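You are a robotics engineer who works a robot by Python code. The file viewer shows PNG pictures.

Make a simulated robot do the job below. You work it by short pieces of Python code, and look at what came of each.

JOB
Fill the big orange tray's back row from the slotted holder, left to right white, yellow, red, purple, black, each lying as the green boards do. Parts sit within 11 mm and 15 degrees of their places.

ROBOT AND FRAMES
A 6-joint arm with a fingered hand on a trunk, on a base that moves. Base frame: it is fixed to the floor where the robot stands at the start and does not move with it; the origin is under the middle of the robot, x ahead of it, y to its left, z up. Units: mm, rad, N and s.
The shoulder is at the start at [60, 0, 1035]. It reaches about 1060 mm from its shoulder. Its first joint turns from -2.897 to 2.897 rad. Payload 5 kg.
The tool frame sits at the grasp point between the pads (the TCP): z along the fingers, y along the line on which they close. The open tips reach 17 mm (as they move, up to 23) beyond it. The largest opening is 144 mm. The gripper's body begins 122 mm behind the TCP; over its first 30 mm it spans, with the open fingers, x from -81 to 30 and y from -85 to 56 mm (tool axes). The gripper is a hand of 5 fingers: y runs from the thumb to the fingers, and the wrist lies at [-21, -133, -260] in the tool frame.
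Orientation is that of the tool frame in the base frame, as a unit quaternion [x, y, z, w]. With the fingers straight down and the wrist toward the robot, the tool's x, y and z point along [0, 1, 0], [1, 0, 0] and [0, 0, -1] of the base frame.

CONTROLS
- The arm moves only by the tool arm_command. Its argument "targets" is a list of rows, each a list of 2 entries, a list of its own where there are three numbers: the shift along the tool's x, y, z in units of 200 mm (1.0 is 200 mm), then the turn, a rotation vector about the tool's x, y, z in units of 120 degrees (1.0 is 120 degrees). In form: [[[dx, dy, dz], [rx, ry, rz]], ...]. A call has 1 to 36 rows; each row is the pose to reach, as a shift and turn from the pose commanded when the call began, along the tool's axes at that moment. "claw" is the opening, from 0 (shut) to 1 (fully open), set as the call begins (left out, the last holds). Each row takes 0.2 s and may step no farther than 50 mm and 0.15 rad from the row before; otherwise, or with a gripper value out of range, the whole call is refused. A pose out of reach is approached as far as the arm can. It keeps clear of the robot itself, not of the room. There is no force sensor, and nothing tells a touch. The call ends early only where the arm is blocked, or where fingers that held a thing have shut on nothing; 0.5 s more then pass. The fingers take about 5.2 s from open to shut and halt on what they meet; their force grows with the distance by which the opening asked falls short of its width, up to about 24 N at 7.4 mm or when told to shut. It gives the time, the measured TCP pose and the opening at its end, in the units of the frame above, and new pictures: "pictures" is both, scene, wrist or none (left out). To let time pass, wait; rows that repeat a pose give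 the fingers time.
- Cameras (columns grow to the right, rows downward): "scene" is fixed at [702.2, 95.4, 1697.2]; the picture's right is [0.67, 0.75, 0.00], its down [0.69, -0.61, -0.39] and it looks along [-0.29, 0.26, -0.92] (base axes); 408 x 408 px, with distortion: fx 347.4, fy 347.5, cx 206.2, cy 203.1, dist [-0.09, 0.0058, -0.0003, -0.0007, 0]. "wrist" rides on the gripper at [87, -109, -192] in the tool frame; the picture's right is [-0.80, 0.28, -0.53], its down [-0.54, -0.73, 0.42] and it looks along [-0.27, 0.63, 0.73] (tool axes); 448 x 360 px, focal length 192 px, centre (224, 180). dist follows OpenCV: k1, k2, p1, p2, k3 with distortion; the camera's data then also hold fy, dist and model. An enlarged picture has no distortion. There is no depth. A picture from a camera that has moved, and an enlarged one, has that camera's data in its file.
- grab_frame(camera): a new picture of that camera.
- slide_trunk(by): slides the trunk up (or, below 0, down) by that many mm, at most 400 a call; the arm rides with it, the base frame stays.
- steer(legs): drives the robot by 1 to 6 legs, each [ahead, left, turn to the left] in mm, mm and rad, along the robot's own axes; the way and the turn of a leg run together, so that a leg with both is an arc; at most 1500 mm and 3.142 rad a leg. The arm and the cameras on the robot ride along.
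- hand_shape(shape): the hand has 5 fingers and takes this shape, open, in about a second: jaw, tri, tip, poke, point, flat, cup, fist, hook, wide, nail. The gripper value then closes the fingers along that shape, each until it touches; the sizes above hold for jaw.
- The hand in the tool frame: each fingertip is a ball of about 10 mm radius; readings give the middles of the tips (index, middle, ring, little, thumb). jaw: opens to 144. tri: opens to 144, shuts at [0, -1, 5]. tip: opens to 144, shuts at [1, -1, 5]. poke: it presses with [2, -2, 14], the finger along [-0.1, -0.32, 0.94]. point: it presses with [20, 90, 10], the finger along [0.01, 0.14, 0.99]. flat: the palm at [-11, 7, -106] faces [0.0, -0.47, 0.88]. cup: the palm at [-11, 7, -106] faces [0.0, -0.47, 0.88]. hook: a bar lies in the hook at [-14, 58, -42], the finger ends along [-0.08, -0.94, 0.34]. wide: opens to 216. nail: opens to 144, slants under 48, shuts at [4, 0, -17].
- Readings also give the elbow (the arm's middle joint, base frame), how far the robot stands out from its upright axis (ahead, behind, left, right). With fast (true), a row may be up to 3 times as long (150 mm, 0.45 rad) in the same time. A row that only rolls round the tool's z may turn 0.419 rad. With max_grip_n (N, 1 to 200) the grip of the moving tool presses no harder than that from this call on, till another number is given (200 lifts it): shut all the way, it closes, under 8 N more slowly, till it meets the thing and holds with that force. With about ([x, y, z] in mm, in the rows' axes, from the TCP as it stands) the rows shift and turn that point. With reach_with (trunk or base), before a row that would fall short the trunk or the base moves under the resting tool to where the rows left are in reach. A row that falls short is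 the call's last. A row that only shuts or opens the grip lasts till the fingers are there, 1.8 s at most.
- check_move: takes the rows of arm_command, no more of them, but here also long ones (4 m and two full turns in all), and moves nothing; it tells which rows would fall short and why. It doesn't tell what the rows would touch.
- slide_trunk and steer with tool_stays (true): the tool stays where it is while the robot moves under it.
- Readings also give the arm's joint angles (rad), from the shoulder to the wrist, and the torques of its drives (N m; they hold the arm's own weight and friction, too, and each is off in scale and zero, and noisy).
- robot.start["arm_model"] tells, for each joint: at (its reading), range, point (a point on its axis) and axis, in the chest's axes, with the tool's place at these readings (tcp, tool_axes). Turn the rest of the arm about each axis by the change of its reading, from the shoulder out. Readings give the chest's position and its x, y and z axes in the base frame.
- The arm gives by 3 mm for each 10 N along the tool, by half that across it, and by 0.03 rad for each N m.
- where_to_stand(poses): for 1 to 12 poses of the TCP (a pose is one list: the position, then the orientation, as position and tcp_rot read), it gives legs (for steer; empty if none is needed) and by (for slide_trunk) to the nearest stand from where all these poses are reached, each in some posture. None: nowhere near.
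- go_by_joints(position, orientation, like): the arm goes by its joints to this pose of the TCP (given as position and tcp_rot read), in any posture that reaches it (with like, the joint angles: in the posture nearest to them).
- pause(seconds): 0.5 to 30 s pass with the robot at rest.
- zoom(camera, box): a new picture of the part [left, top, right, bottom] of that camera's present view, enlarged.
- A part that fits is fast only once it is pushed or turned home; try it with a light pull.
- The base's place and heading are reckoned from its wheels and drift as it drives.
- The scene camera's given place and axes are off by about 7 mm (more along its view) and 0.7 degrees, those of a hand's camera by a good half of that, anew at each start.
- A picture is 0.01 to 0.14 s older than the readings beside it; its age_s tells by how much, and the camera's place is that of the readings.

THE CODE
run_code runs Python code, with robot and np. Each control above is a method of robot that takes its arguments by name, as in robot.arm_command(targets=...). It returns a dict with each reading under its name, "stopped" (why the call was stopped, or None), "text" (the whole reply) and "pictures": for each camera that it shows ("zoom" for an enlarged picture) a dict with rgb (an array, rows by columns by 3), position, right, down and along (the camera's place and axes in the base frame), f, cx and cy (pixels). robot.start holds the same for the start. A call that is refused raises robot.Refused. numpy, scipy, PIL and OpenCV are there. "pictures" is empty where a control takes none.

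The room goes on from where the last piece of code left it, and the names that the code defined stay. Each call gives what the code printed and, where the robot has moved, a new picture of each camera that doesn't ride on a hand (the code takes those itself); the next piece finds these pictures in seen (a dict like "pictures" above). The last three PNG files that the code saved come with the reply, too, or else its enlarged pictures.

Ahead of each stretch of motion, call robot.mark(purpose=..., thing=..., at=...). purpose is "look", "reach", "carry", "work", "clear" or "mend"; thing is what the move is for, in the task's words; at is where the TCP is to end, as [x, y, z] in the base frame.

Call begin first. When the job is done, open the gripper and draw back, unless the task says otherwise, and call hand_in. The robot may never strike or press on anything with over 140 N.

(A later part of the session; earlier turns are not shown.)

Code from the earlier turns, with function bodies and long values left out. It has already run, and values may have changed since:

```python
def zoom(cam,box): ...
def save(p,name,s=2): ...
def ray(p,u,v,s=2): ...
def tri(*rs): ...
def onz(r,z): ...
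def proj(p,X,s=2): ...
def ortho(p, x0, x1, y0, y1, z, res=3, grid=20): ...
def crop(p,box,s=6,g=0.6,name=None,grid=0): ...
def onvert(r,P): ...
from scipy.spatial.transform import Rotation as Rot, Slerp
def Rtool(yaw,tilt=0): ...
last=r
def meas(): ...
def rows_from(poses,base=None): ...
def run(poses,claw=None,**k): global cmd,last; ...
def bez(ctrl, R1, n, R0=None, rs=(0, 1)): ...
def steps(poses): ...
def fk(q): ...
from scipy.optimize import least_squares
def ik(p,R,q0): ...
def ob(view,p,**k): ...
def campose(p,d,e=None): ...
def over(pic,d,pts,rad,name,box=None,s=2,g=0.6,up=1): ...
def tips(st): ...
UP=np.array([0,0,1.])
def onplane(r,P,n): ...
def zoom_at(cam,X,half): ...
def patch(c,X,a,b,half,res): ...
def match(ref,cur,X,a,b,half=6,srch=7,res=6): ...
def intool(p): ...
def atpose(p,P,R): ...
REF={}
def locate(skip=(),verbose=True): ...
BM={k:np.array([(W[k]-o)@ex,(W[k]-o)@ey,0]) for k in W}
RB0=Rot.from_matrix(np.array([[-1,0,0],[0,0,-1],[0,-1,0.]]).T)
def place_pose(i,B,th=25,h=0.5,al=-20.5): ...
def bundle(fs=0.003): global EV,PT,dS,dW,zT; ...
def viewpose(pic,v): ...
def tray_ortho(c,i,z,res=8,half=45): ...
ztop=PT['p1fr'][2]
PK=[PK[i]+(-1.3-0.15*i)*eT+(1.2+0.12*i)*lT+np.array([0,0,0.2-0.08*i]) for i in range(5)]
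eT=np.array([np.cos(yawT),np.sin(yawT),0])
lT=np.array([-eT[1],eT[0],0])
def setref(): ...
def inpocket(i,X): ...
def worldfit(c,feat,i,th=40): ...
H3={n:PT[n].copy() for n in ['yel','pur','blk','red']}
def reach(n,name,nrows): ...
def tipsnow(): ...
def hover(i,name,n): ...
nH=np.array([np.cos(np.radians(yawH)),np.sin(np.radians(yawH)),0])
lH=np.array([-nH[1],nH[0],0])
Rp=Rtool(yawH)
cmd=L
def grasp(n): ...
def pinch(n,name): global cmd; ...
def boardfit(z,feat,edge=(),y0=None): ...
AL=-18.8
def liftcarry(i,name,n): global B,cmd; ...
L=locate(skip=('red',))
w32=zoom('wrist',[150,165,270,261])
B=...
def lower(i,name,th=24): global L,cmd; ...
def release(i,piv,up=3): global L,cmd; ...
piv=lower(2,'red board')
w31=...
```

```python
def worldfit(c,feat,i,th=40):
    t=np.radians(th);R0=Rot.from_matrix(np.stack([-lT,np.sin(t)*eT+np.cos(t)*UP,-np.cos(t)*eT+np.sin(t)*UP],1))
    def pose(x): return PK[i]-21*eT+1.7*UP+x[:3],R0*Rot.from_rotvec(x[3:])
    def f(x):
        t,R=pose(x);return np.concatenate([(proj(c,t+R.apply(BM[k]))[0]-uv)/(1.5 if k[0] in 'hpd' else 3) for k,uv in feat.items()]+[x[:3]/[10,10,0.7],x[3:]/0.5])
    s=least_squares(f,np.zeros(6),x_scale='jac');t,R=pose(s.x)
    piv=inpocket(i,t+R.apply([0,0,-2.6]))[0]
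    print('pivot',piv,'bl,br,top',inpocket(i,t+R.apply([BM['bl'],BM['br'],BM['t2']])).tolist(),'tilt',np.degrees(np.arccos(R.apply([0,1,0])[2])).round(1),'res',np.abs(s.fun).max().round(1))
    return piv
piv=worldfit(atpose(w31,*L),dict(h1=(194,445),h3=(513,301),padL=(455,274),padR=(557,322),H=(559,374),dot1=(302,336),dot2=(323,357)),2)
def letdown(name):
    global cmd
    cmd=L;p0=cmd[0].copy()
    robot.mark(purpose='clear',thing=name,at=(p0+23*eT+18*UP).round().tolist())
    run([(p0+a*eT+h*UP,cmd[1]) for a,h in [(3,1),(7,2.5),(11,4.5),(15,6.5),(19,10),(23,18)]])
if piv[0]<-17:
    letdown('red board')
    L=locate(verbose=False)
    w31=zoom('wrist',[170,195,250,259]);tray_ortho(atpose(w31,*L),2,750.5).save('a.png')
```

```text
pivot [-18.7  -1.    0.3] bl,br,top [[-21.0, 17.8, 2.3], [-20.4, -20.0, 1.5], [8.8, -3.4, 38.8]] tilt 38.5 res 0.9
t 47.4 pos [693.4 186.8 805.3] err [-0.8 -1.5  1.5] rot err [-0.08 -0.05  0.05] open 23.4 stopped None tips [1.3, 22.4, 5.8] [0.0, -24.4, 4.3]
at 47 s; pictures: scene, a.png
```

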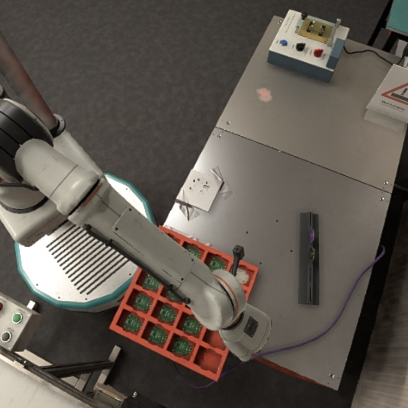

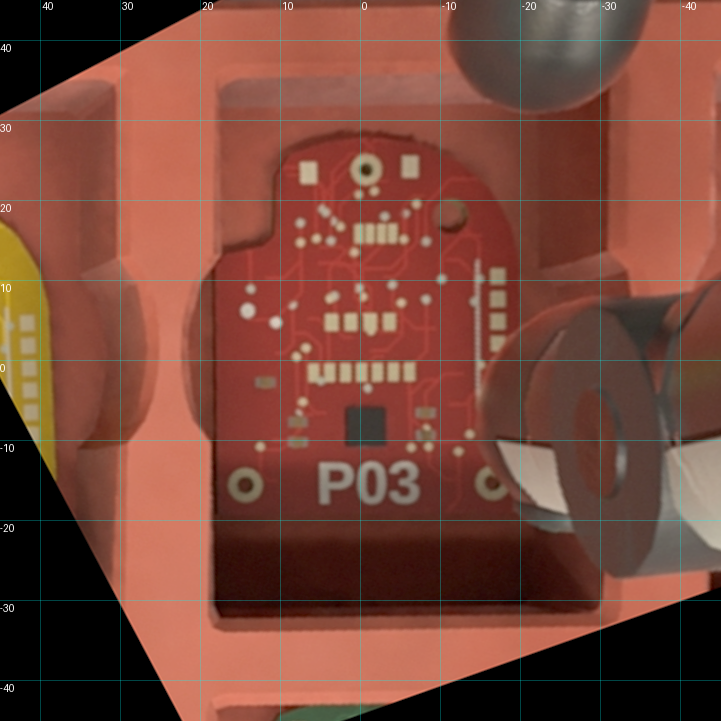

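```python
cmd=L
def grasp(n): return H3[n]-Rp.apply([3.3,1.0,-5.5])
P=reach('pur','purple board',14)
run(P,claw=0.14,max_grip_n=200)
L=locate()
print('h3 in tool',L[1].inv().apply(H3['pur']-L[0]))
w31=zoom('wrist',[180,190,250,246]);crop(w31,[0,0,448,360],2,0.7,'a.png');print(proj(atpose(w31,*L),PT['pur']),last['fingertips'])
```

```text
(np.float64(39.439205722952224), 0.06263468217673597)
[[-71.0, -112.0, 39.0], [-46.0, -81.0, 42.0], [-22.0, -51.0, 42.0], [0.0, -24.0, 39.0], [17.0, -3.0, 27.0], [21.0, 2.0, 5.0], [21.0, 2.0, -10.0], [21.0, 2.0, -15.0]]
t 50.7 pos [688.1 511.9 783.9] err [1.1 0.5 1.3] rot err [ 0.36 -0.04  0.2 ] open 19.5 stopped None tips [1.0, 20.5, 6.1] [-0.1, -21.0, 3.4]
locate [('tK', 0.85), ('tL', 0.86), ('pur', 0.89)] res [ 0.3  0.4 -0.4 -0.2  0.1 -0.1] 
  true [688.  512.3 783.7] -meas [-0.1  0.4 -0.2] [-0.04  0.02  0.05] -cmd [1.  0.9 1.1]
h3 in tool [ 3.326 -0.408 -4.401]
[[527.131 388.854]] [[1.0, 20.5, 6.1], [-13.4, -4.9, -67.0], [-35.3, -10.3, -79.4], [-50.2, -12.1, -87.7], [-0.1, -21.0, 3.4]]
at 51 s; pictures: scene, a.png
```

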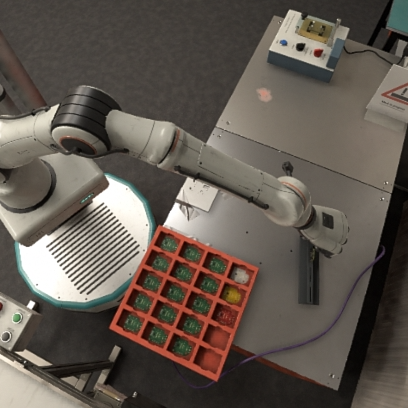

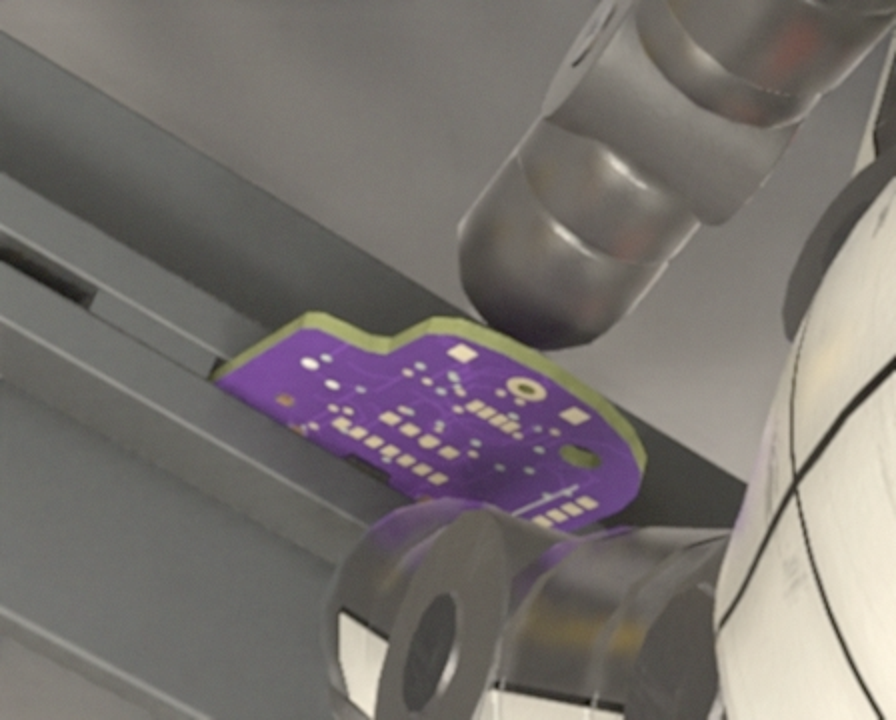

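```python
def pinch(n,name):
    global cmd
    cmd=L;G=H3[n]-L[1].apply([3.3,0.8,-5.5]);robot.mark(purpose='reach',thing=name,at=G.round().tolist())
    run([(G,L[1])]*2,claw=0.085,max_grip_n=200)
    f=np.array(last['fingertips'])
    if abs(f[0,1]+f[4,1])/2<4:
        run([(G,L[1])]*4,claw=0,max_grip_n=10)
    z=zoom('wrist',[190,202,240,242]);crop(z,[0,0,448,360],2,0.8,'a.png');print('expected h3',proj(intool(z),np.array([3.3,0.8,-5.5])));return z
w31=pinch('pur','purple board')
```

```text
t 51.6 pos [688.6 510.9 783. ] err [ 1.5 -0.6  0.4] rot err [-0.04  0.02  0.05] open 13.7 stopped None tips [2.3, 12.0, 3.8] [0.6, -13.8, 3.3]
t 53.5 pos [688.6 510.9 782.8] err [ 1.5 -0.6  0.2] rot err [-0.04  0.02  0.05] open 0.3 stopped None tips [1.7, 9.4, 5.9] [-0.3, -8.7, 3.9]
expected h3 [[572.605 308.82 ]]
at 53 s; pictures: scene, a.png
```

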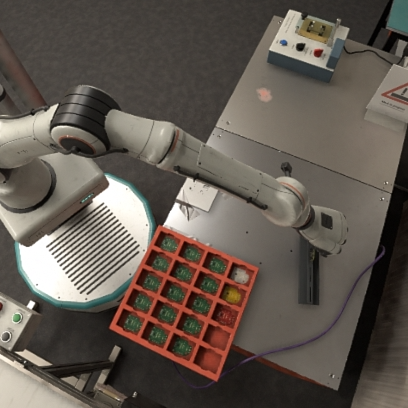

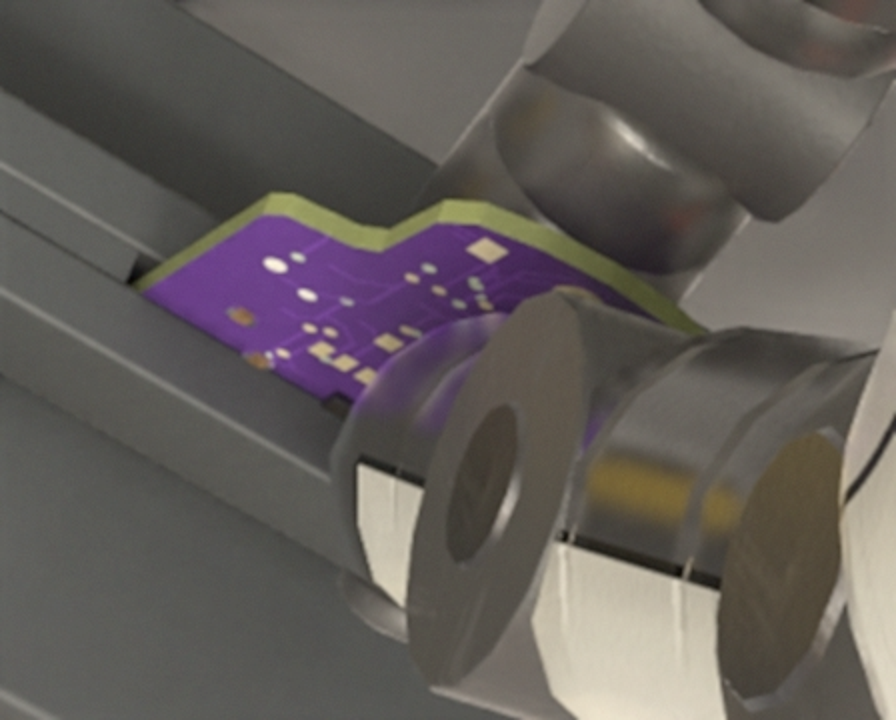

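```python
P=liftcarry(3,'purple board',14)
for k in range(3,len(P)):
    t=(k-2)/(len(P)-3);bump=t*(1-t)**4/0.082
    P[k]=(P[k][0]+bump*(8*UP-8*nH),P[k][1])
print(steps(P))
for p,R in P[2:8]:
    X=p+R.apply(B[0]+B[1].apply(BM['br']))-H3['blk'];print(round(X@nH),round(X@lH),round(X[2]-5),end=' | ')
run(P);REF.pop('pur')
L=locate()
w31=zoom('wrist',[190,202,240,242]);crop(w31,[0,0,448,360],2,0.7,'a.png')
w32=zoom('wrist',[150,165,270,261]);tray_ortho(atpose(w32,*L),3,ztop).save('b.png')
```

```text
(np.float64(41.03885371363759), 0.05837431581785306)
(np.float64(40.089494280871584), 0.05837431581785306)
-3 34 -31 | -13 28 -15 | -28 13 -3 | -47 -8 5 | -69 -33 11 | -93 -62 15 | t 57.2 pos [698.6 126.7 812.9] err [-0.1 -1.6 -0.4] rot err [-0.18  0.03  0.22] open 0.3 stopped None tips [1.5, 8.6, 4.9] [-0.3, -8.7, 3.9]
locate [('tI', 0.85), ('tJ', 0.87), ('c1c', 0.96), ('c2c', 0.98), ('c3c', 0.95), ('c1b', 0.91), ('c3b', 0.93), ('c4c', 0.97), ('c5c', 0.97)] res [ 0.1 -0.1 -0.8 -0.6 -0.7 -0.4  0.2 -0.1  0.2  0.8  0.8 -0.5  0.8 -0.  -0.9  0.3 -0.2  0.6] 
  true [699.4 128.2 811.5] -meas [ 0.8  1.5 -1.4] [ 0.03 -0.04  0.06] -cmd [ 0.6 -0.1 -1.8]
at 57 s; pictures: scene, a.png, b.png
```

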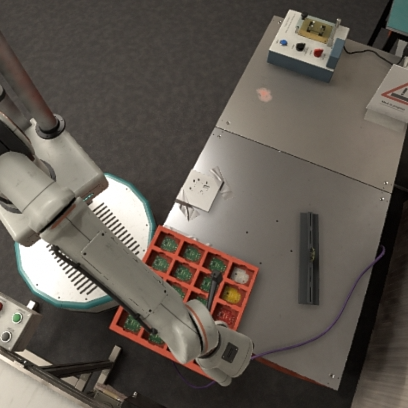

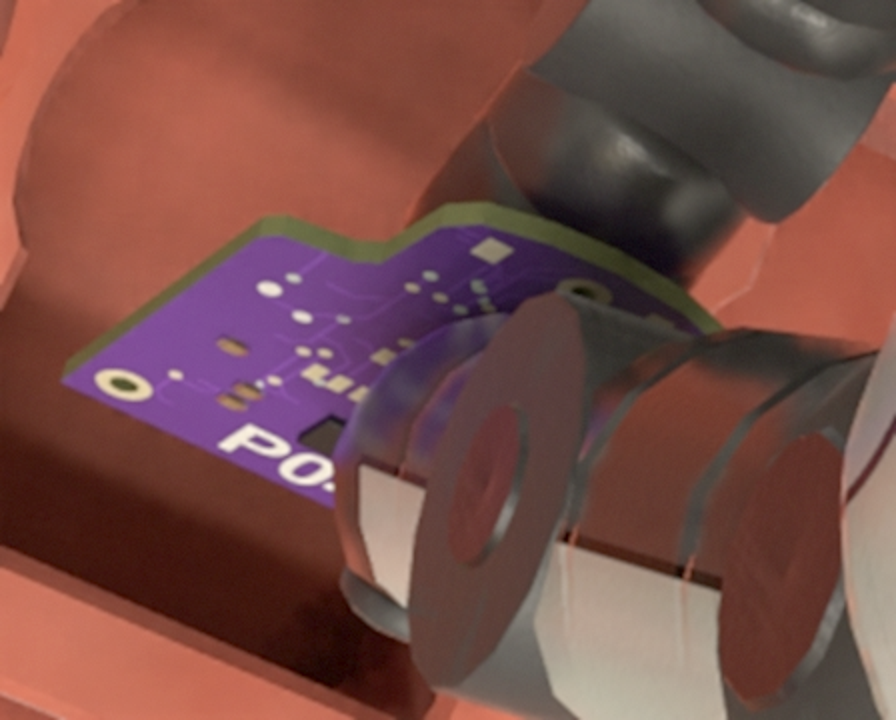

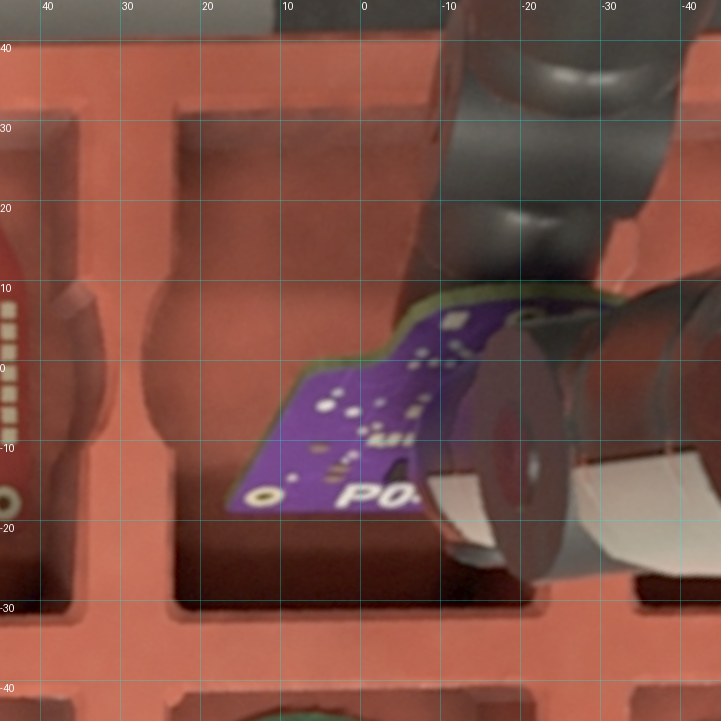

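```python
B=boardfit(w31,dict(bl=(61,381),h1=(124,384),notch_o=(262,237),tl=(447,226),padL=(492,251),dot1=(270,289),dot2=(302,317),h3=(585,292)),[(330,508)])
def lower(i,name,th=24):
    global cmd,L
    cmd=L;E=place_pose(i,B,th=th,h=0.8,al=AL)
    robot.mark(purpose='carry',thing=name,at=E[0].round().tolist())
    run(bez([E[0]+24*UP,E[0]+20*UP,E[0]],E[1],6,rs=(0,0.5)))
    L=locate(verbose=False)
    z=zoom('wrist',[190,202,240,242]);crop(z,[0,0,448,360],2,0.7,'b.png')
    piv=inpocket(i,L[0]+L[1].apply(B[0]+B[1].apply([0,0,-2.6])))[0];print('pivot',piv);return piv
piv=lower(3,'purple board')
if abs(piv[0]-AL)<2.5 and abs(piv[1])<2.5 and abs(piv[2])<3: w31=release(3,piv)
```

```text
board: pinch pt [ 2.9  1.6 -0.6] rot [ 3.8  0.4 -4.9] bottom mid [ 3.  -0.8 36.4] res [ 0.4 -0.1 -0.8  1.   0.6 -0.6  0.9  0.2 -0.8 -0.6  0.1 -0.4  0.4 -0.1 -0.1  1.   0.6  0.2  0.  -0.3 -0.3  0.5 -0.5]
t 58.8 pos [696.  127.6 783.5] err [-2.3 -1.  -0.3] rot err [-0.18 -0.24 -0.16] open 0.3 stopped None tips [1.5, 8.6, 4.9] [-0.3, -8.7, 3.9]
pivot [-19.2   0.7   0.3]
t 61.1 pos [696.9 128.1 787.4] err [-1.8 -1.6  1.2] rot err [-0.09 -0.04 -0.01] open 27.0 stopped None tips [1.3, 22.1, 5.8] [-0.1, -24.0, 3.7]
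[[ 11.1  -3.6  25. ]
 [-31.4  -1.2  42.8]]
at 61 s; pictures: scene, b.png, a.png
```

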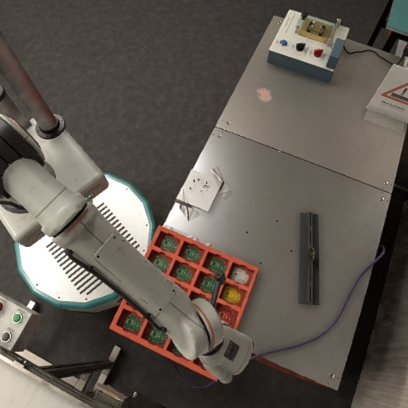

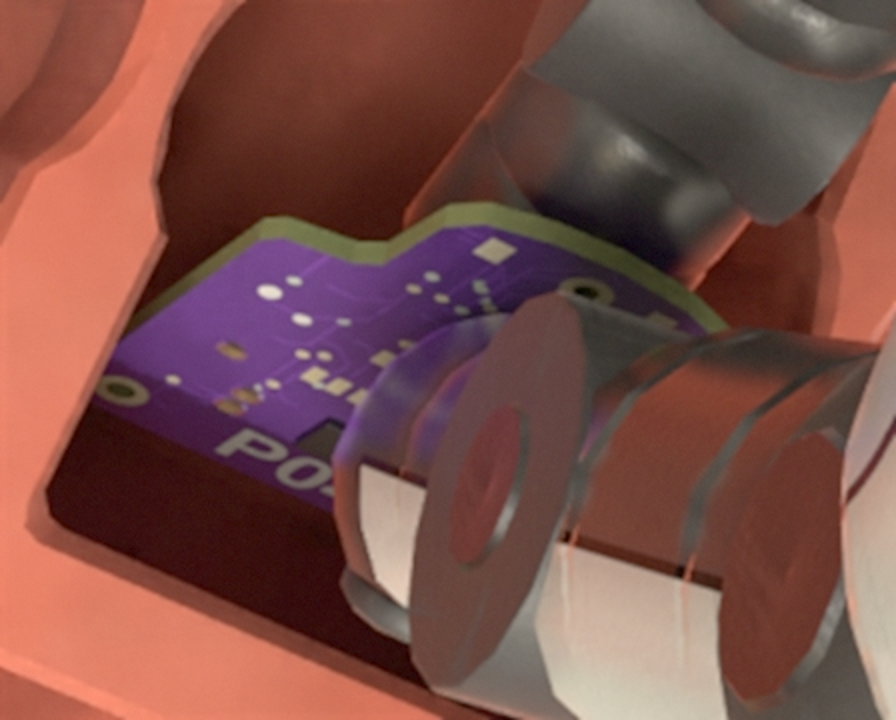

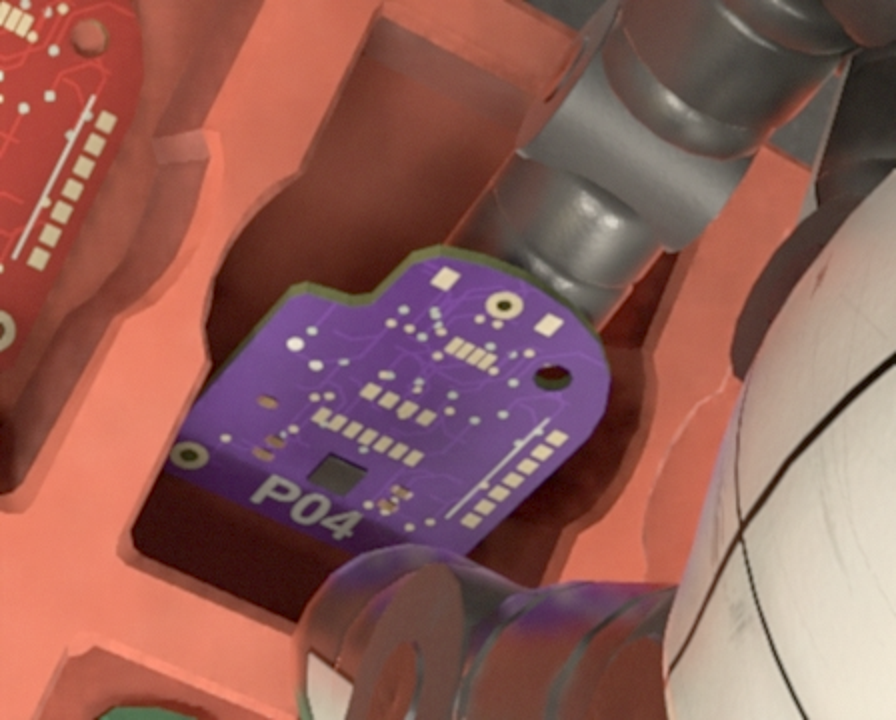

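```python
piv=worldfit(atpose(w31,*L),dict(h1=(189,456),h3=(505,305),padL=(446,279),padR=(549,325),H=(552,377),dot1=(295,344),dot2=(315,365)),3)
if piv[0]<-17:
    letdown('purple board')
    L=locate(verbose=False)
    w31=zoom('wrist',[170,195,250,259]);tray_ortho(atpose(w31,*L),3,750.4).save('a.png')
z=zoom('scene',[277,215,337,275]);save(z,'b.png')
```

```text
pivot [-19.2   0.6   0.3] bl,br,top [[-21.7, 19.4, 2.4], [-20.7, -18.4, 1.5], [9.5, -1.4, 37.8]] tilt 40.5 res 0.9
t 62.8 pos [717.9 136.9 806.9] err [-1.7 -1.3  2.9] rot err [0.03 0.08 0.13] open 27.0 stopped None tips [3.3, 22.2, 5.8] [-0.1, -24.0, 3.7]
at 63 s; pictures: scene, a.png, b.png
```

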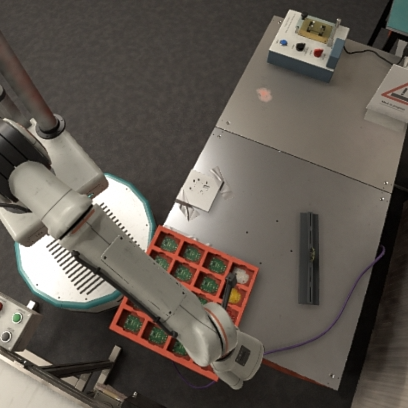

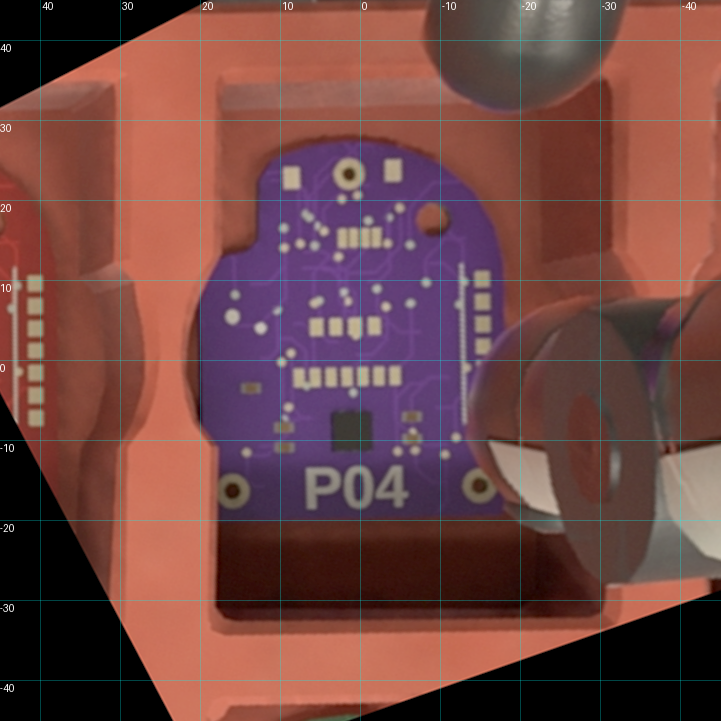

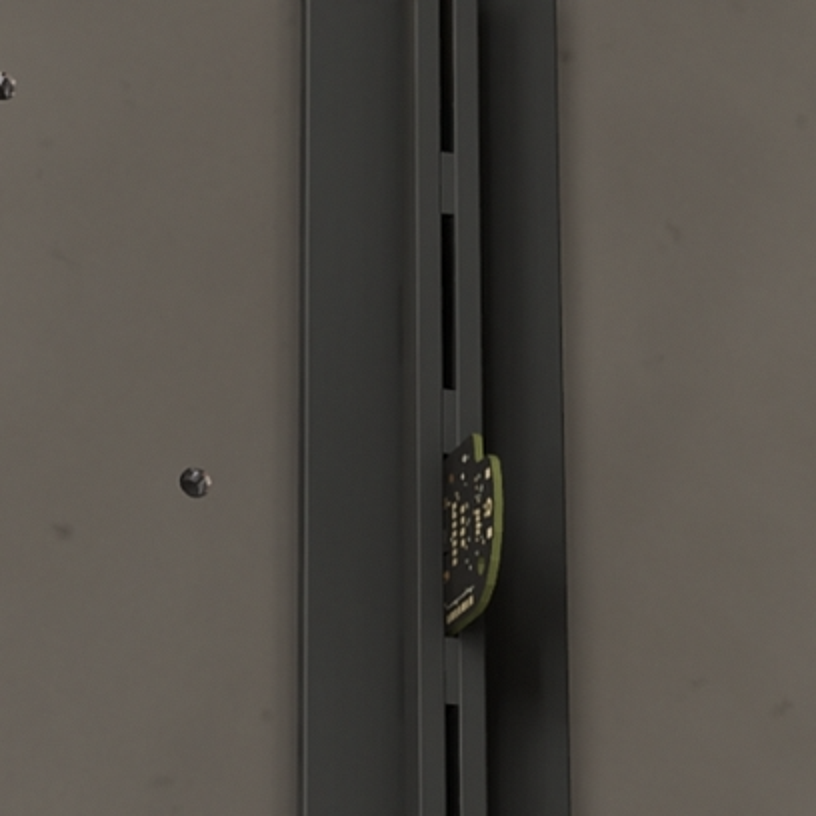

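```python
cmd=L
P=reach('blk','black board',14)
run(P,claw=0.14,max_grip_n=200)
L=locate()
print('h3 in tool',L[1].inv().apply(H3['blk']-L[0]))
w31=zoom('wrist',[180,190,250,246]);crop(w31,[0,0,448,360],2,0.7,'a.png');print(proj(atpose(w31,*L),PT['blk']),last['fingertips'])
```

```text
(np.float64(40.552167574329225), 0.06476968931433737)
[[-79.0, -113.0, 39.0], [-51.0, -82.0, 42.0], [-25.0, -52.0, 42.0], [-2.0, -25.0, 39.0], [16.0, -4.0, 27.0], [21.0, 1.0, 5.0], [21.0, 2.0, -10.0], [21.0, 2.0, -16.0]]
t 66.0 pos [720.1 469.2 782.4] err [-3.  -2.5  0.3] rot err [-0.01  0.26 -0.06] open 27.9 stopped None tips [10.4, 20.3, 5.3] [0.6, -21.1, 4.4]
locate [('tK', 0.93), ('tL', 0.97), ('blk', 0.96)] res [-0.   0.  -0.   0.1  0.  -0.1] 
  true [720.3 470.3 782.2] -meas [ 0.2  1.1 -0.2] [-0.03  0.    0.02] -cmd [-2.7 -1.4  0.1]
h3 in tool [ 2.537  3.962 -5.41 ]
[[552.75  350.445]] [[10.4, 20.3, 5.3], [-20.4, -4.4, -67.2], [-36.6, -9.2, -77.5], [-52.2, -11.1, -86.8], [0.6, -21.1, 4.4]]
at 70 s; pictures: scene, a.png
```

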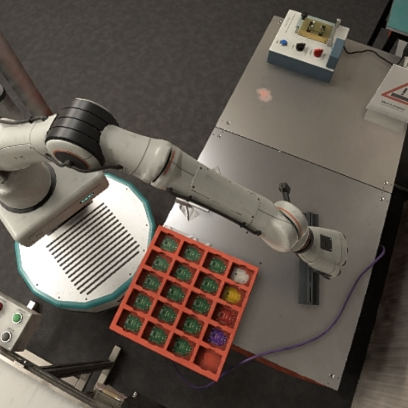

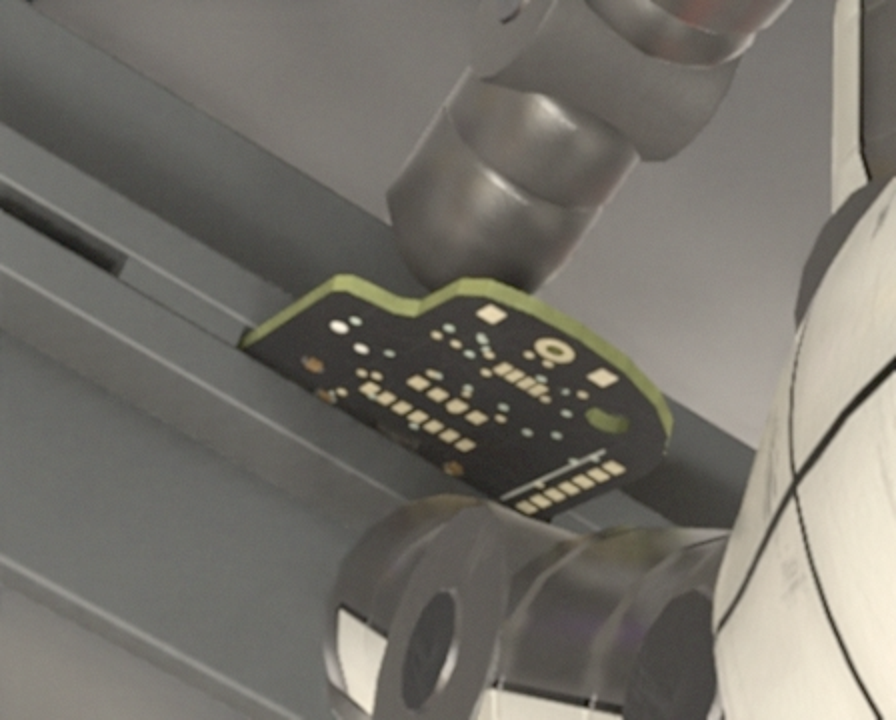

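```python
print(tipsnow())
cmd=L;G=H3['blk']-L[1].apply([4,1.5,-5.5]);robot.mark(purpose='reach',thing='black board',at=G.round().tolist())
run([(G,L[1])]*3,claw=0.085,max_grip_n=200)
z=zoom('wrist',[180,190,250,246]);crop(z,[0,0,448,360],2,0.7,'a.png');print(proj(intool(z),np.array([4,1.5,-5.5])),last['fingertips'])
```

```text
[[  9.8  19.5   4.1]
 [-21.3  -5.8 -67.9]
 [-38.5 -10.6 -78.9]
 [-52.  -12.  -87.9]
 [ -0.1 -21.8   3.1]]
t 73.3 pos [724.9 470.5 780.2] err [ 1.7 -0.3 -1.9] rot err [-0.03  0.02  0.02] open 18.1 stopped None tips [10.0, 18.6, 6.3] [-0.1, -15.9, 4.1]
[[533.377 364.774]] [[10.0, 18.6, 6.3], [-19.9, -5.8, -67.9], [-35.3, -9.4, -78.9], [-51.7, -10.4, -87.2], [-0.1, -15.9, 4.1]]
at 73 s; pictures: scene, a.png
```

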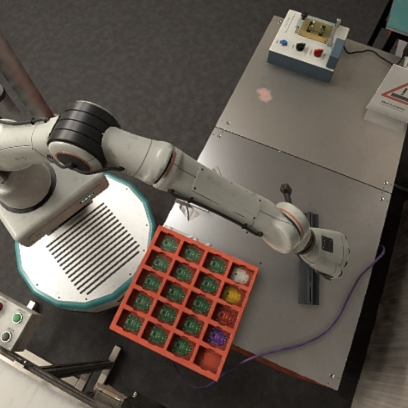

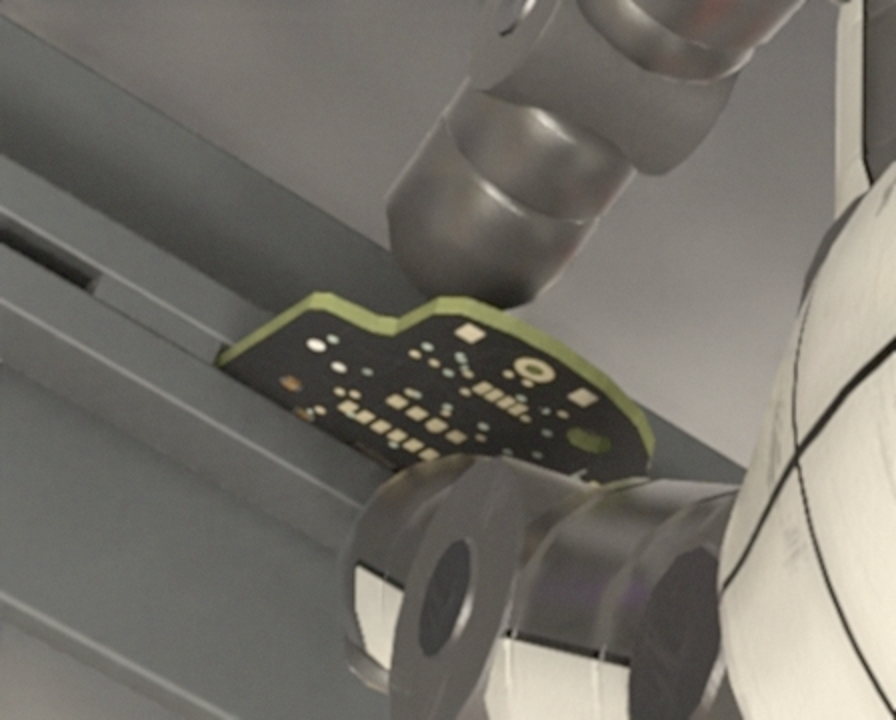

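```python
print(tipsnow()[[0,4]])
run([cmd]*5,claw=0,max_grip_n=10)
z=zoom('wrist',[180,190,250,246]);crop(z,[0,0,448,360],2,0.7,'a.png');print(last['fingertips'])
```

```text
[[  9.1  21.5   5.1]
 [ -1.2 -13.4   3.1]]
t 76.1 pos [724.5 470.9 780.5] err [ 1.3  0.1 -1.6] rot err [-0.13  0.07  0.17] open 4.5 stopped None tips [1.7, 10.6, 3.4] [-2.5, -8.0, 3.0]
[[1.7, 10.6, 3.4], [-12.2, -4.1, -81.6], [-35.5, -6.5, -93.2], [-52.0, -8.3, -99.4], [-2.5, -8.0, 3.0]]
at 76 s; pictures: scene, a.png
```

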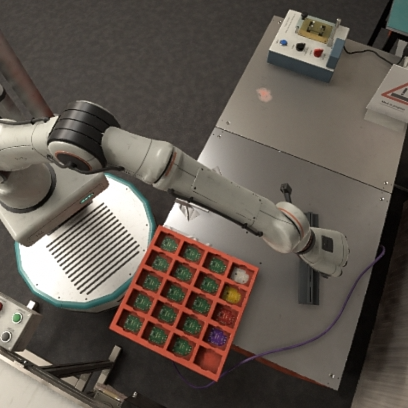

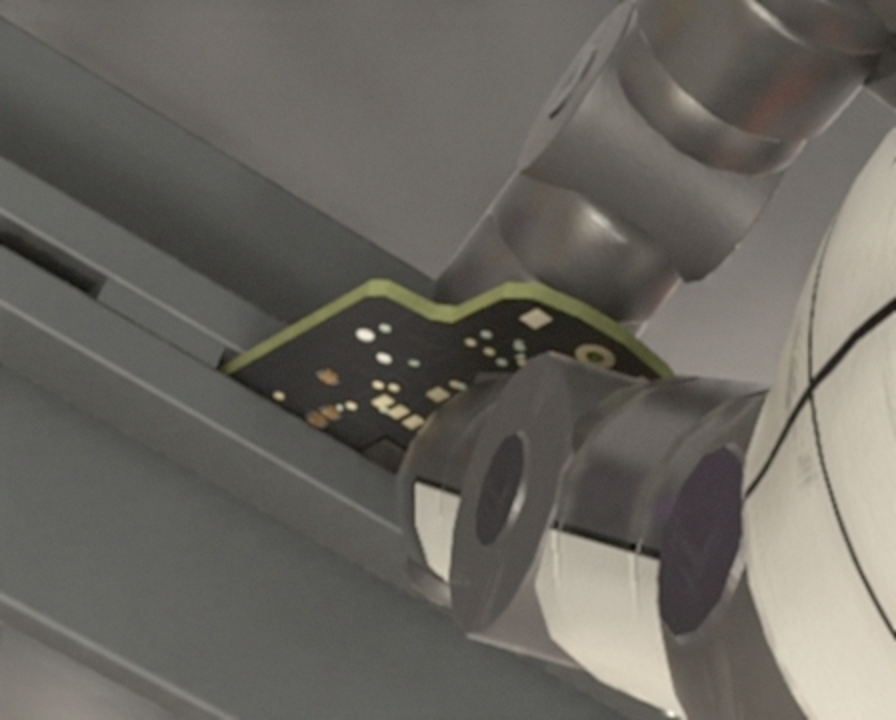

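```python
boardfit(z,dict(notch_o=(368,294),tl=(503,299),padL=(536,318),dot1=(365,334),dot2=(385,358),h3=(595,356)))
REF.pop('blk')
p0=cmd[0].copy()
robot.mark(purpose='carry',thing='black board',at=[723,76,784])
run([(p0+a*lH+h*UP,cmd[1]) for a,h in [(0.5,2),(1,8),(1,16),(1,24)]])
w31=zoom('wrist',[190,202,240,242]);crop(w31,[0,0,448,360],2,0.6,'a.png')
save(zoom('wrist',[80,130,280,290]),'b.png')
```

```text
board: pinch pt [-0.4  4.  -2.2] rot [ 5.3  5.9 -1. ] bottom mid [ 3.4  0.5 34.4] res [ 0.7  0.1  1.6 -0.3 -1.4  0.1  0.3  0.3 -0.4 -0.2  0.  -0.   0.3  0.3 -0.1 -2.5  1.3 -1.9]
t 77.2 pos [723.9 471.6 806.7] err [1.4 0.  0.6] rot err [-0.07 -0.08 -0.09] open 4.2 stopped None tips [2.7, 10.1, 4.1] [-4.4, -5.7, 2.9]
at 77 s; pictures: scene, a.png, b.png
```

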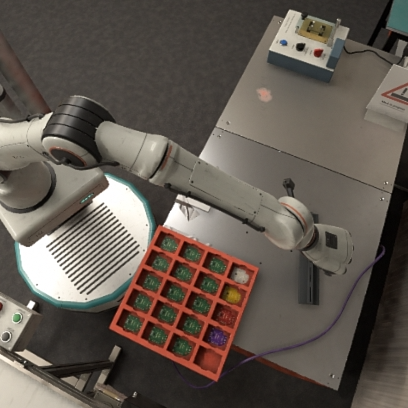

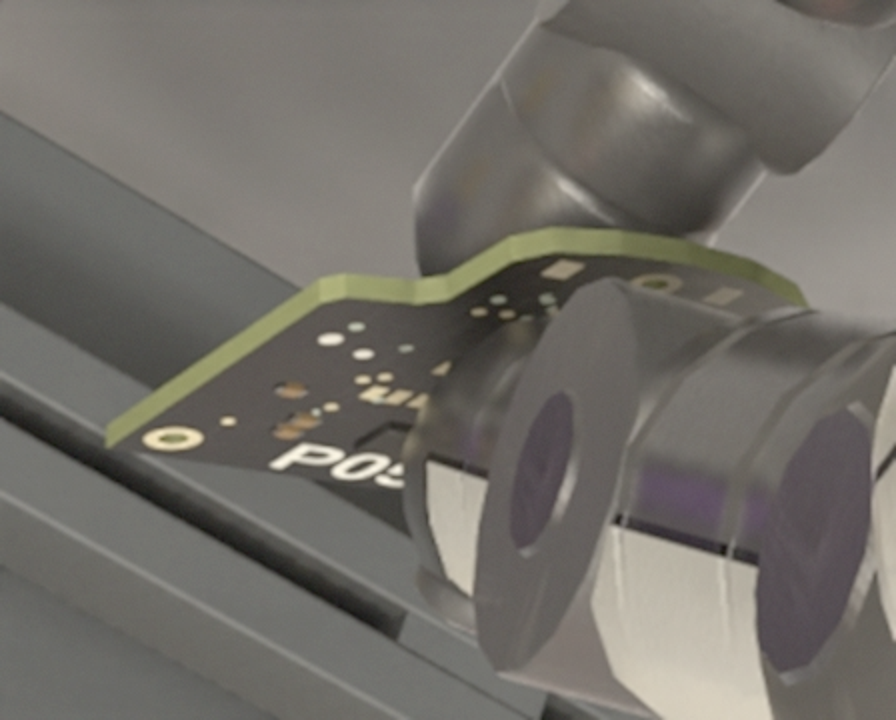

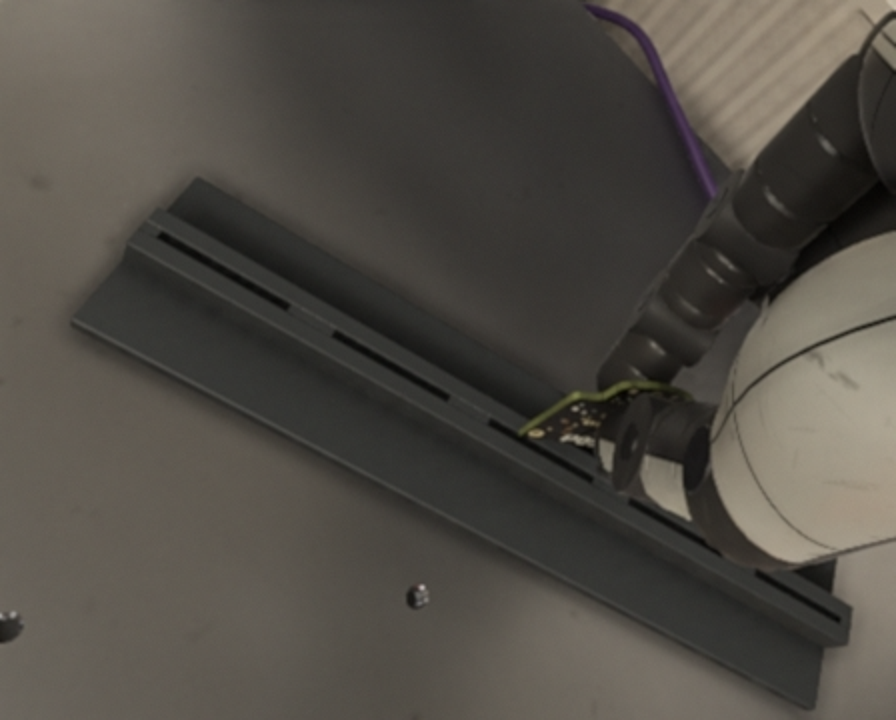

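```python
w32=zoom('wrist',[190,202,240,242]);crop(w32,[0,0,448,360],2,0.6,'a.png');print(tipsnow()[[0,4]])
def boardfit(z,feat,edge=(),prior=(3.3,1,0),sg=(1.5,1.3,1.2)):
    c=intool(z)
    def pose(x): 
        R=Rot.from_rotvec(x[3:])*RB0;return x[:3]-R.apply([0,37,0]),R
    def f(x):
        t,R=pose(x);res=[(proj(c,t+R.apply(BM[k]))[0]-uv)/(1.5 if k[0] in 'hpdH' else 3) for k,uv in feat.items()]
        a,b=proj(c,t+R.apply([BM['bl'],BM['br']]));d=(b-a)/np.linalg.norm(b-a)
        res.append(np.array([(d[0]*(e[1]-a[1])-d[1]*(e[0]-a[0]))/1.5 for e in edge]))
        res.append(x[3:]/0.5);res.append((x[:3]-prior)/sg)
        return np.concatenate(res)
    s=least_squares(f,np.r_[prior,0,0,0.],x_scale='jac');t,R=pose(s.x)
    print('board: pinch pt',s.x[:3].round(1),'rot',np.degrees(s.x[3:]).round(1),'bottom mid',t.round(1),'res',s.fun.round(1))
    return t,R
B=boardfit(w31,dict(bl=(106,449),h1=(173,438),notch_o=(320,303),tl=(513,263),padL=(563,269),dot1=(330,339),dot2=(363,354),h3=(655,284),padR=(723,296)),prior=(-0.5,3.5,-2.5),sg=(3,1.3,1.5))
```

```text
[[ 2.  13.3  3.1]
 [-5.2 -4.   2.1]]
board: pinch pt [-0.2  3.  -4. ] rot [  4.4   1.7 -21.8] bottom mid [ 0.3 -0.  32.9] res [ 0.8 -0.7 -0.3  0.3  1.5 -0.5  2.  -0.9 -1.6  0.7 -0.2  0.2 -0.1  0.   0.5  0.2 -0.5 -0.4  0.2  0.1 -0.8  0.1 -0.4 -1. ]
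at 77 s; pictures: scene, a.png
```

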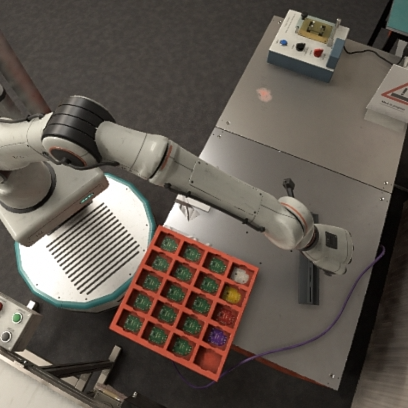

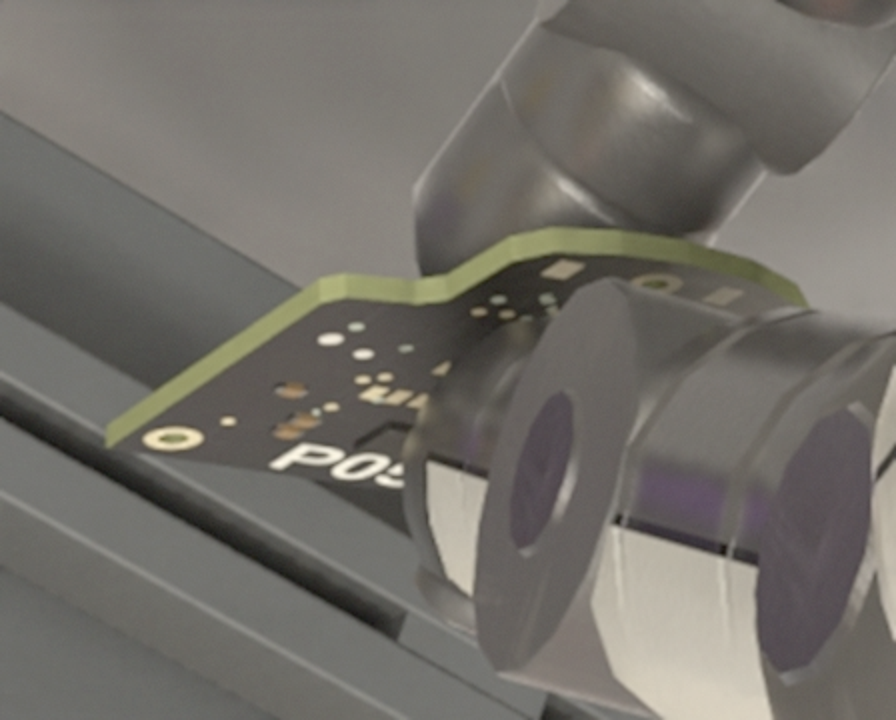

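```python
L=locate(verbose=False);cmd=L
Hv=place_pose(4,B,th=22,h=30,al=AL);E=place_pose(4,B,th=22,al=AL);print(Hv[0],E[0],E[1].as_matrix())
print(robot.check_move(targets=rows_from([Hv,E,(E[0]+30*eT+25*UP,E[1])]))['text'])
print('open idx, DIP, thumb',inpocket(4,E[0]+E[1].apply([[1.5,22.4,5.8],[4,37,-10],[0,-24,4]])))
Rm=Slerp([0,1],Rot.concatenate([cmd[1],Hv[1]]))(0.4)
robot.mark(purpose='carry',thing='black board',at=E[0].round().tolist())
P=bez([cmd[0]+20*UP,[715,385,835]],Rm,6);print(steps(P))
run(P)
w31=zoom('wrist',[190,202,240,242]);crop(w31,[0,0,448,360],2,0.6,'a.png')
```

```text
[718.872  78.661 810.128] [718.872  78.661 780.628] [[-0.082  0.962 -0.262]
 [ 0.985  0.038 -0.168]
 [-0.152 -0.272 -0.95 ]]
every row is in reach
fingertips at the last pose, as now bent (base frame): [[756.0, 94.0, 797.0], [766.0, 93.0, 886.0], [768.0, 71.0, 900.0], [769.0, 55.0, 910.0], [740.0, 86.0, 804.0]]
open idx, DIP, thumb [[  7.5  -6.   20.9]
 [ 26.2  -8.4  31.6]
 [-33.7   9.8  35.5]]
(np.float64(23.213449833954485), 0.07143874790480333)
t 78.9 pos [714.9 384.9 834.4] err [-0.1 -0.1 -0.6] rot err [-0.06  0.28  0.1 ] open 4.2 stopped None tips [2.7, 10.1, 4.1] [-4.4, -5.7, 2.9]
at 79 s; pictures: scene, a.png
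```

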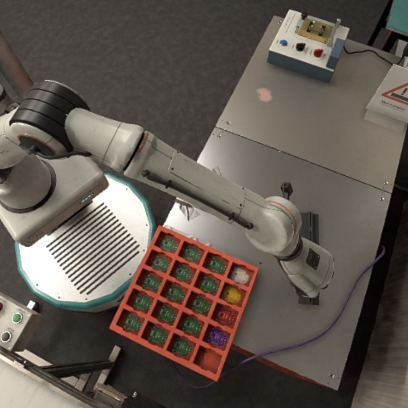

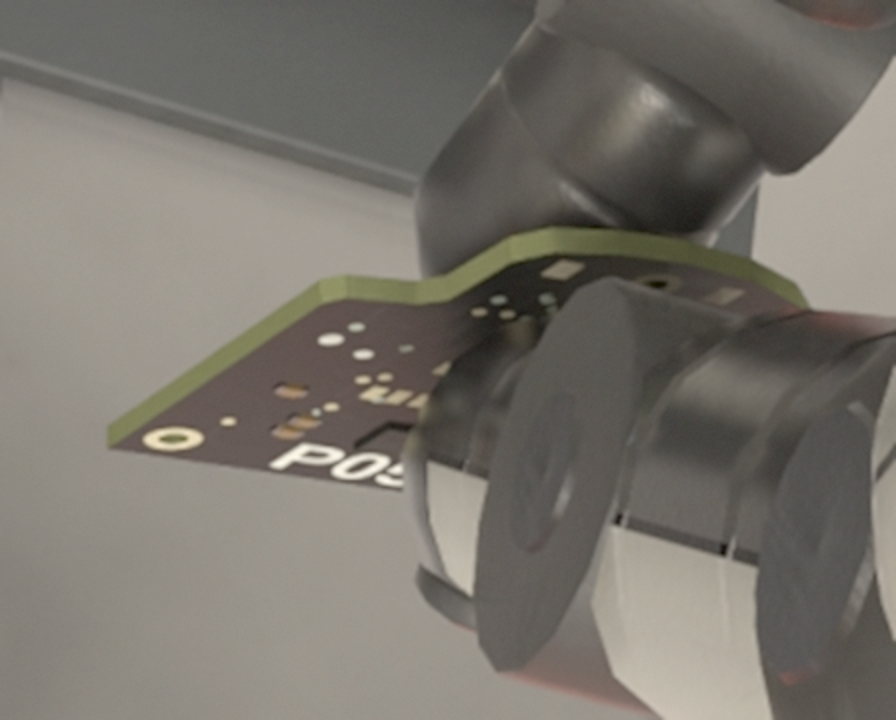

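```python
B=boardfit(w31,dict(bl=(108,449),h1=(173,439),notch_o=(321,303),tl=(513,263),padL=(563,269),dot1=(330,340),dot2=(363,354),h3=(655,284),padR=(723,296)),[(400,491)],prior=(-0.5,3.5,-2.5),sg=(3,1.3,1.5))
Hv=place_pose(4,B,th=22,h=30,al=AL)
P=bez([[690,260,840],Hv[0]+35*UP,Hv[0]],Hv[1],12);print(steps(P))
run(P)
L=locate()
w31=zoom('wrist',[190,202,240,242]);crop(w31,[0,0,448,360],2,0.6,'a.png')
w32=zoom('wrist',[150,165,270,261]);tray_ortho(atpose(w32,*L),4,ztop).save('b.png')
```

```text
board: pinch pt [-0.3  3.  -3.9] rot [  4.6   1.6 -21.5] bottom mid [ 0.2 -0.1 33. ] res [ 0.2 -0.3 -0.1  0.5  1.2 -0.6  2.  -1.  -1.6  0.5 -0.1 -0.3  0.1  0.4  0.4  0.3 -0.5 -0.1  0.3  0.2  0.1 -0.8  0.1 -0.4 -0.9]
(np.float64(39.143304757999374), 0.054536334753228)
t 81.8 pos [718.3  77.7 808.6] err [-0.6 -1.  -1.6] rot err [0.16 0.02 0.08] open 4.2 stopped None tips [2.7, 10.1, 4.1] [-4.4, -5.7, 2.9]
locate [('tJ', 0.87), ('c2c', 0.79), ('c3c', 0.72), ('c3b', 0.93), ('c4c', 0.93), ('c5c', 0.98)] res [-1.4 -0.5  0.1 -1.3  0.6 -0.2  0.4  0.2 -0.7  1.   0.1  0.9] 
  true [718.8  80.1 807.5] -meas [ 0.5  2.4 -1.1] [-0.04  0.03  0.2 ] -cmd [-0.   1.4 -2.7]
at 82 s; pictures: scene, a.png, b.png
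```

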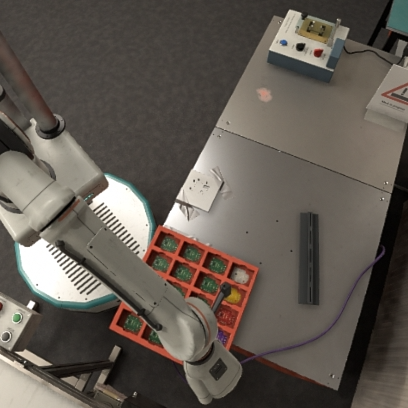

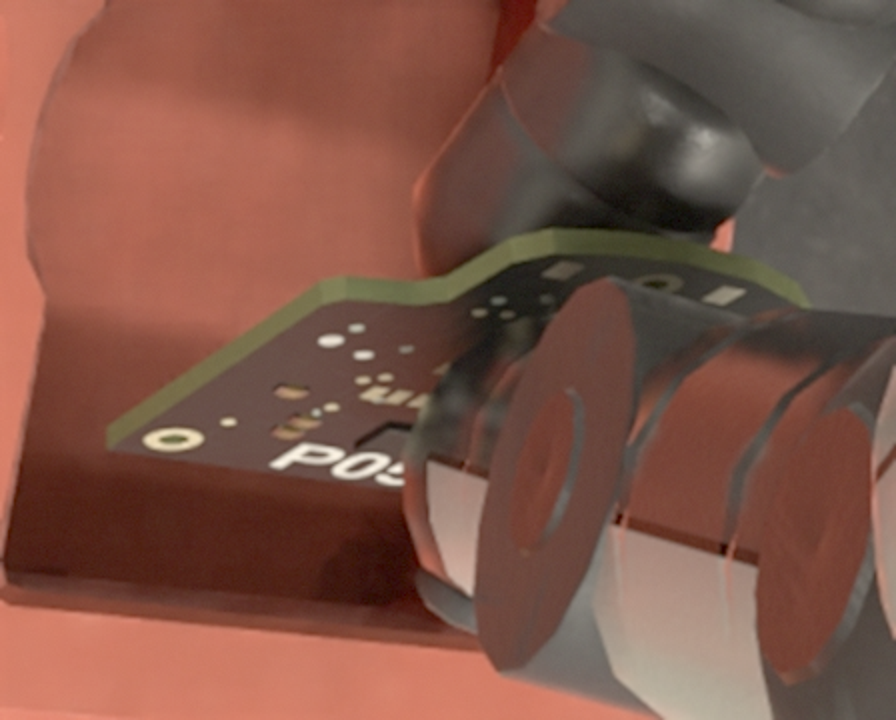

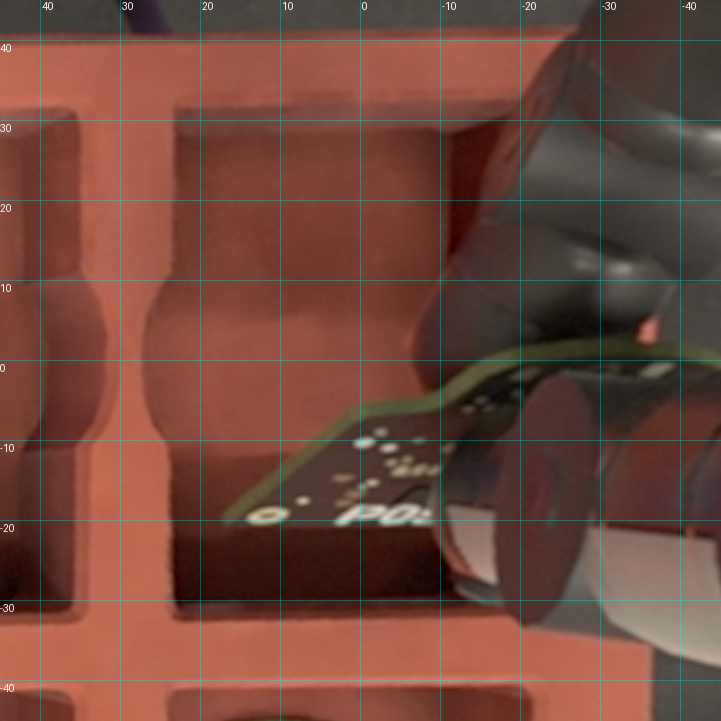

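```python
B=(B[0],Rot.from_rotvec([0,0,np.radians(2.5)])*B[1])
PK[4]=PK[4]+0.5*lT
AL=-19.3
piv=lower(4,'black board',22)
if abs(piv[0]-AL)<2.5 and abs(piv[1])<2.5 and abs(piv[2])<3: w31=release(4,piv,5)
```

```text
t 83.9 pos [717.3  75.9 782.3] err [-0.9 -3.1  1.3] rot err [-0.21  0.15  0.05] open 4.2 stopped None tips [2.7, 10.1, 4.1] [-4.4, -5.7, 2.9]
pivot [-18.6  -0.4   1.3]
t 85.3 pos [720.1  76.7 785.8] err [ 1.2 -2.2  0.3] rot err [ 0.07  0.07 -0.08] open 26.2 stopped None tips [0.0, 23.1, 5.4] [-0.1, -23.2, 4.2]
[[  8.7  -7.1  25.8]
 [-32.9   7.9  39.5]]
at 85 s; pictures: scene, b.png, a.png
```

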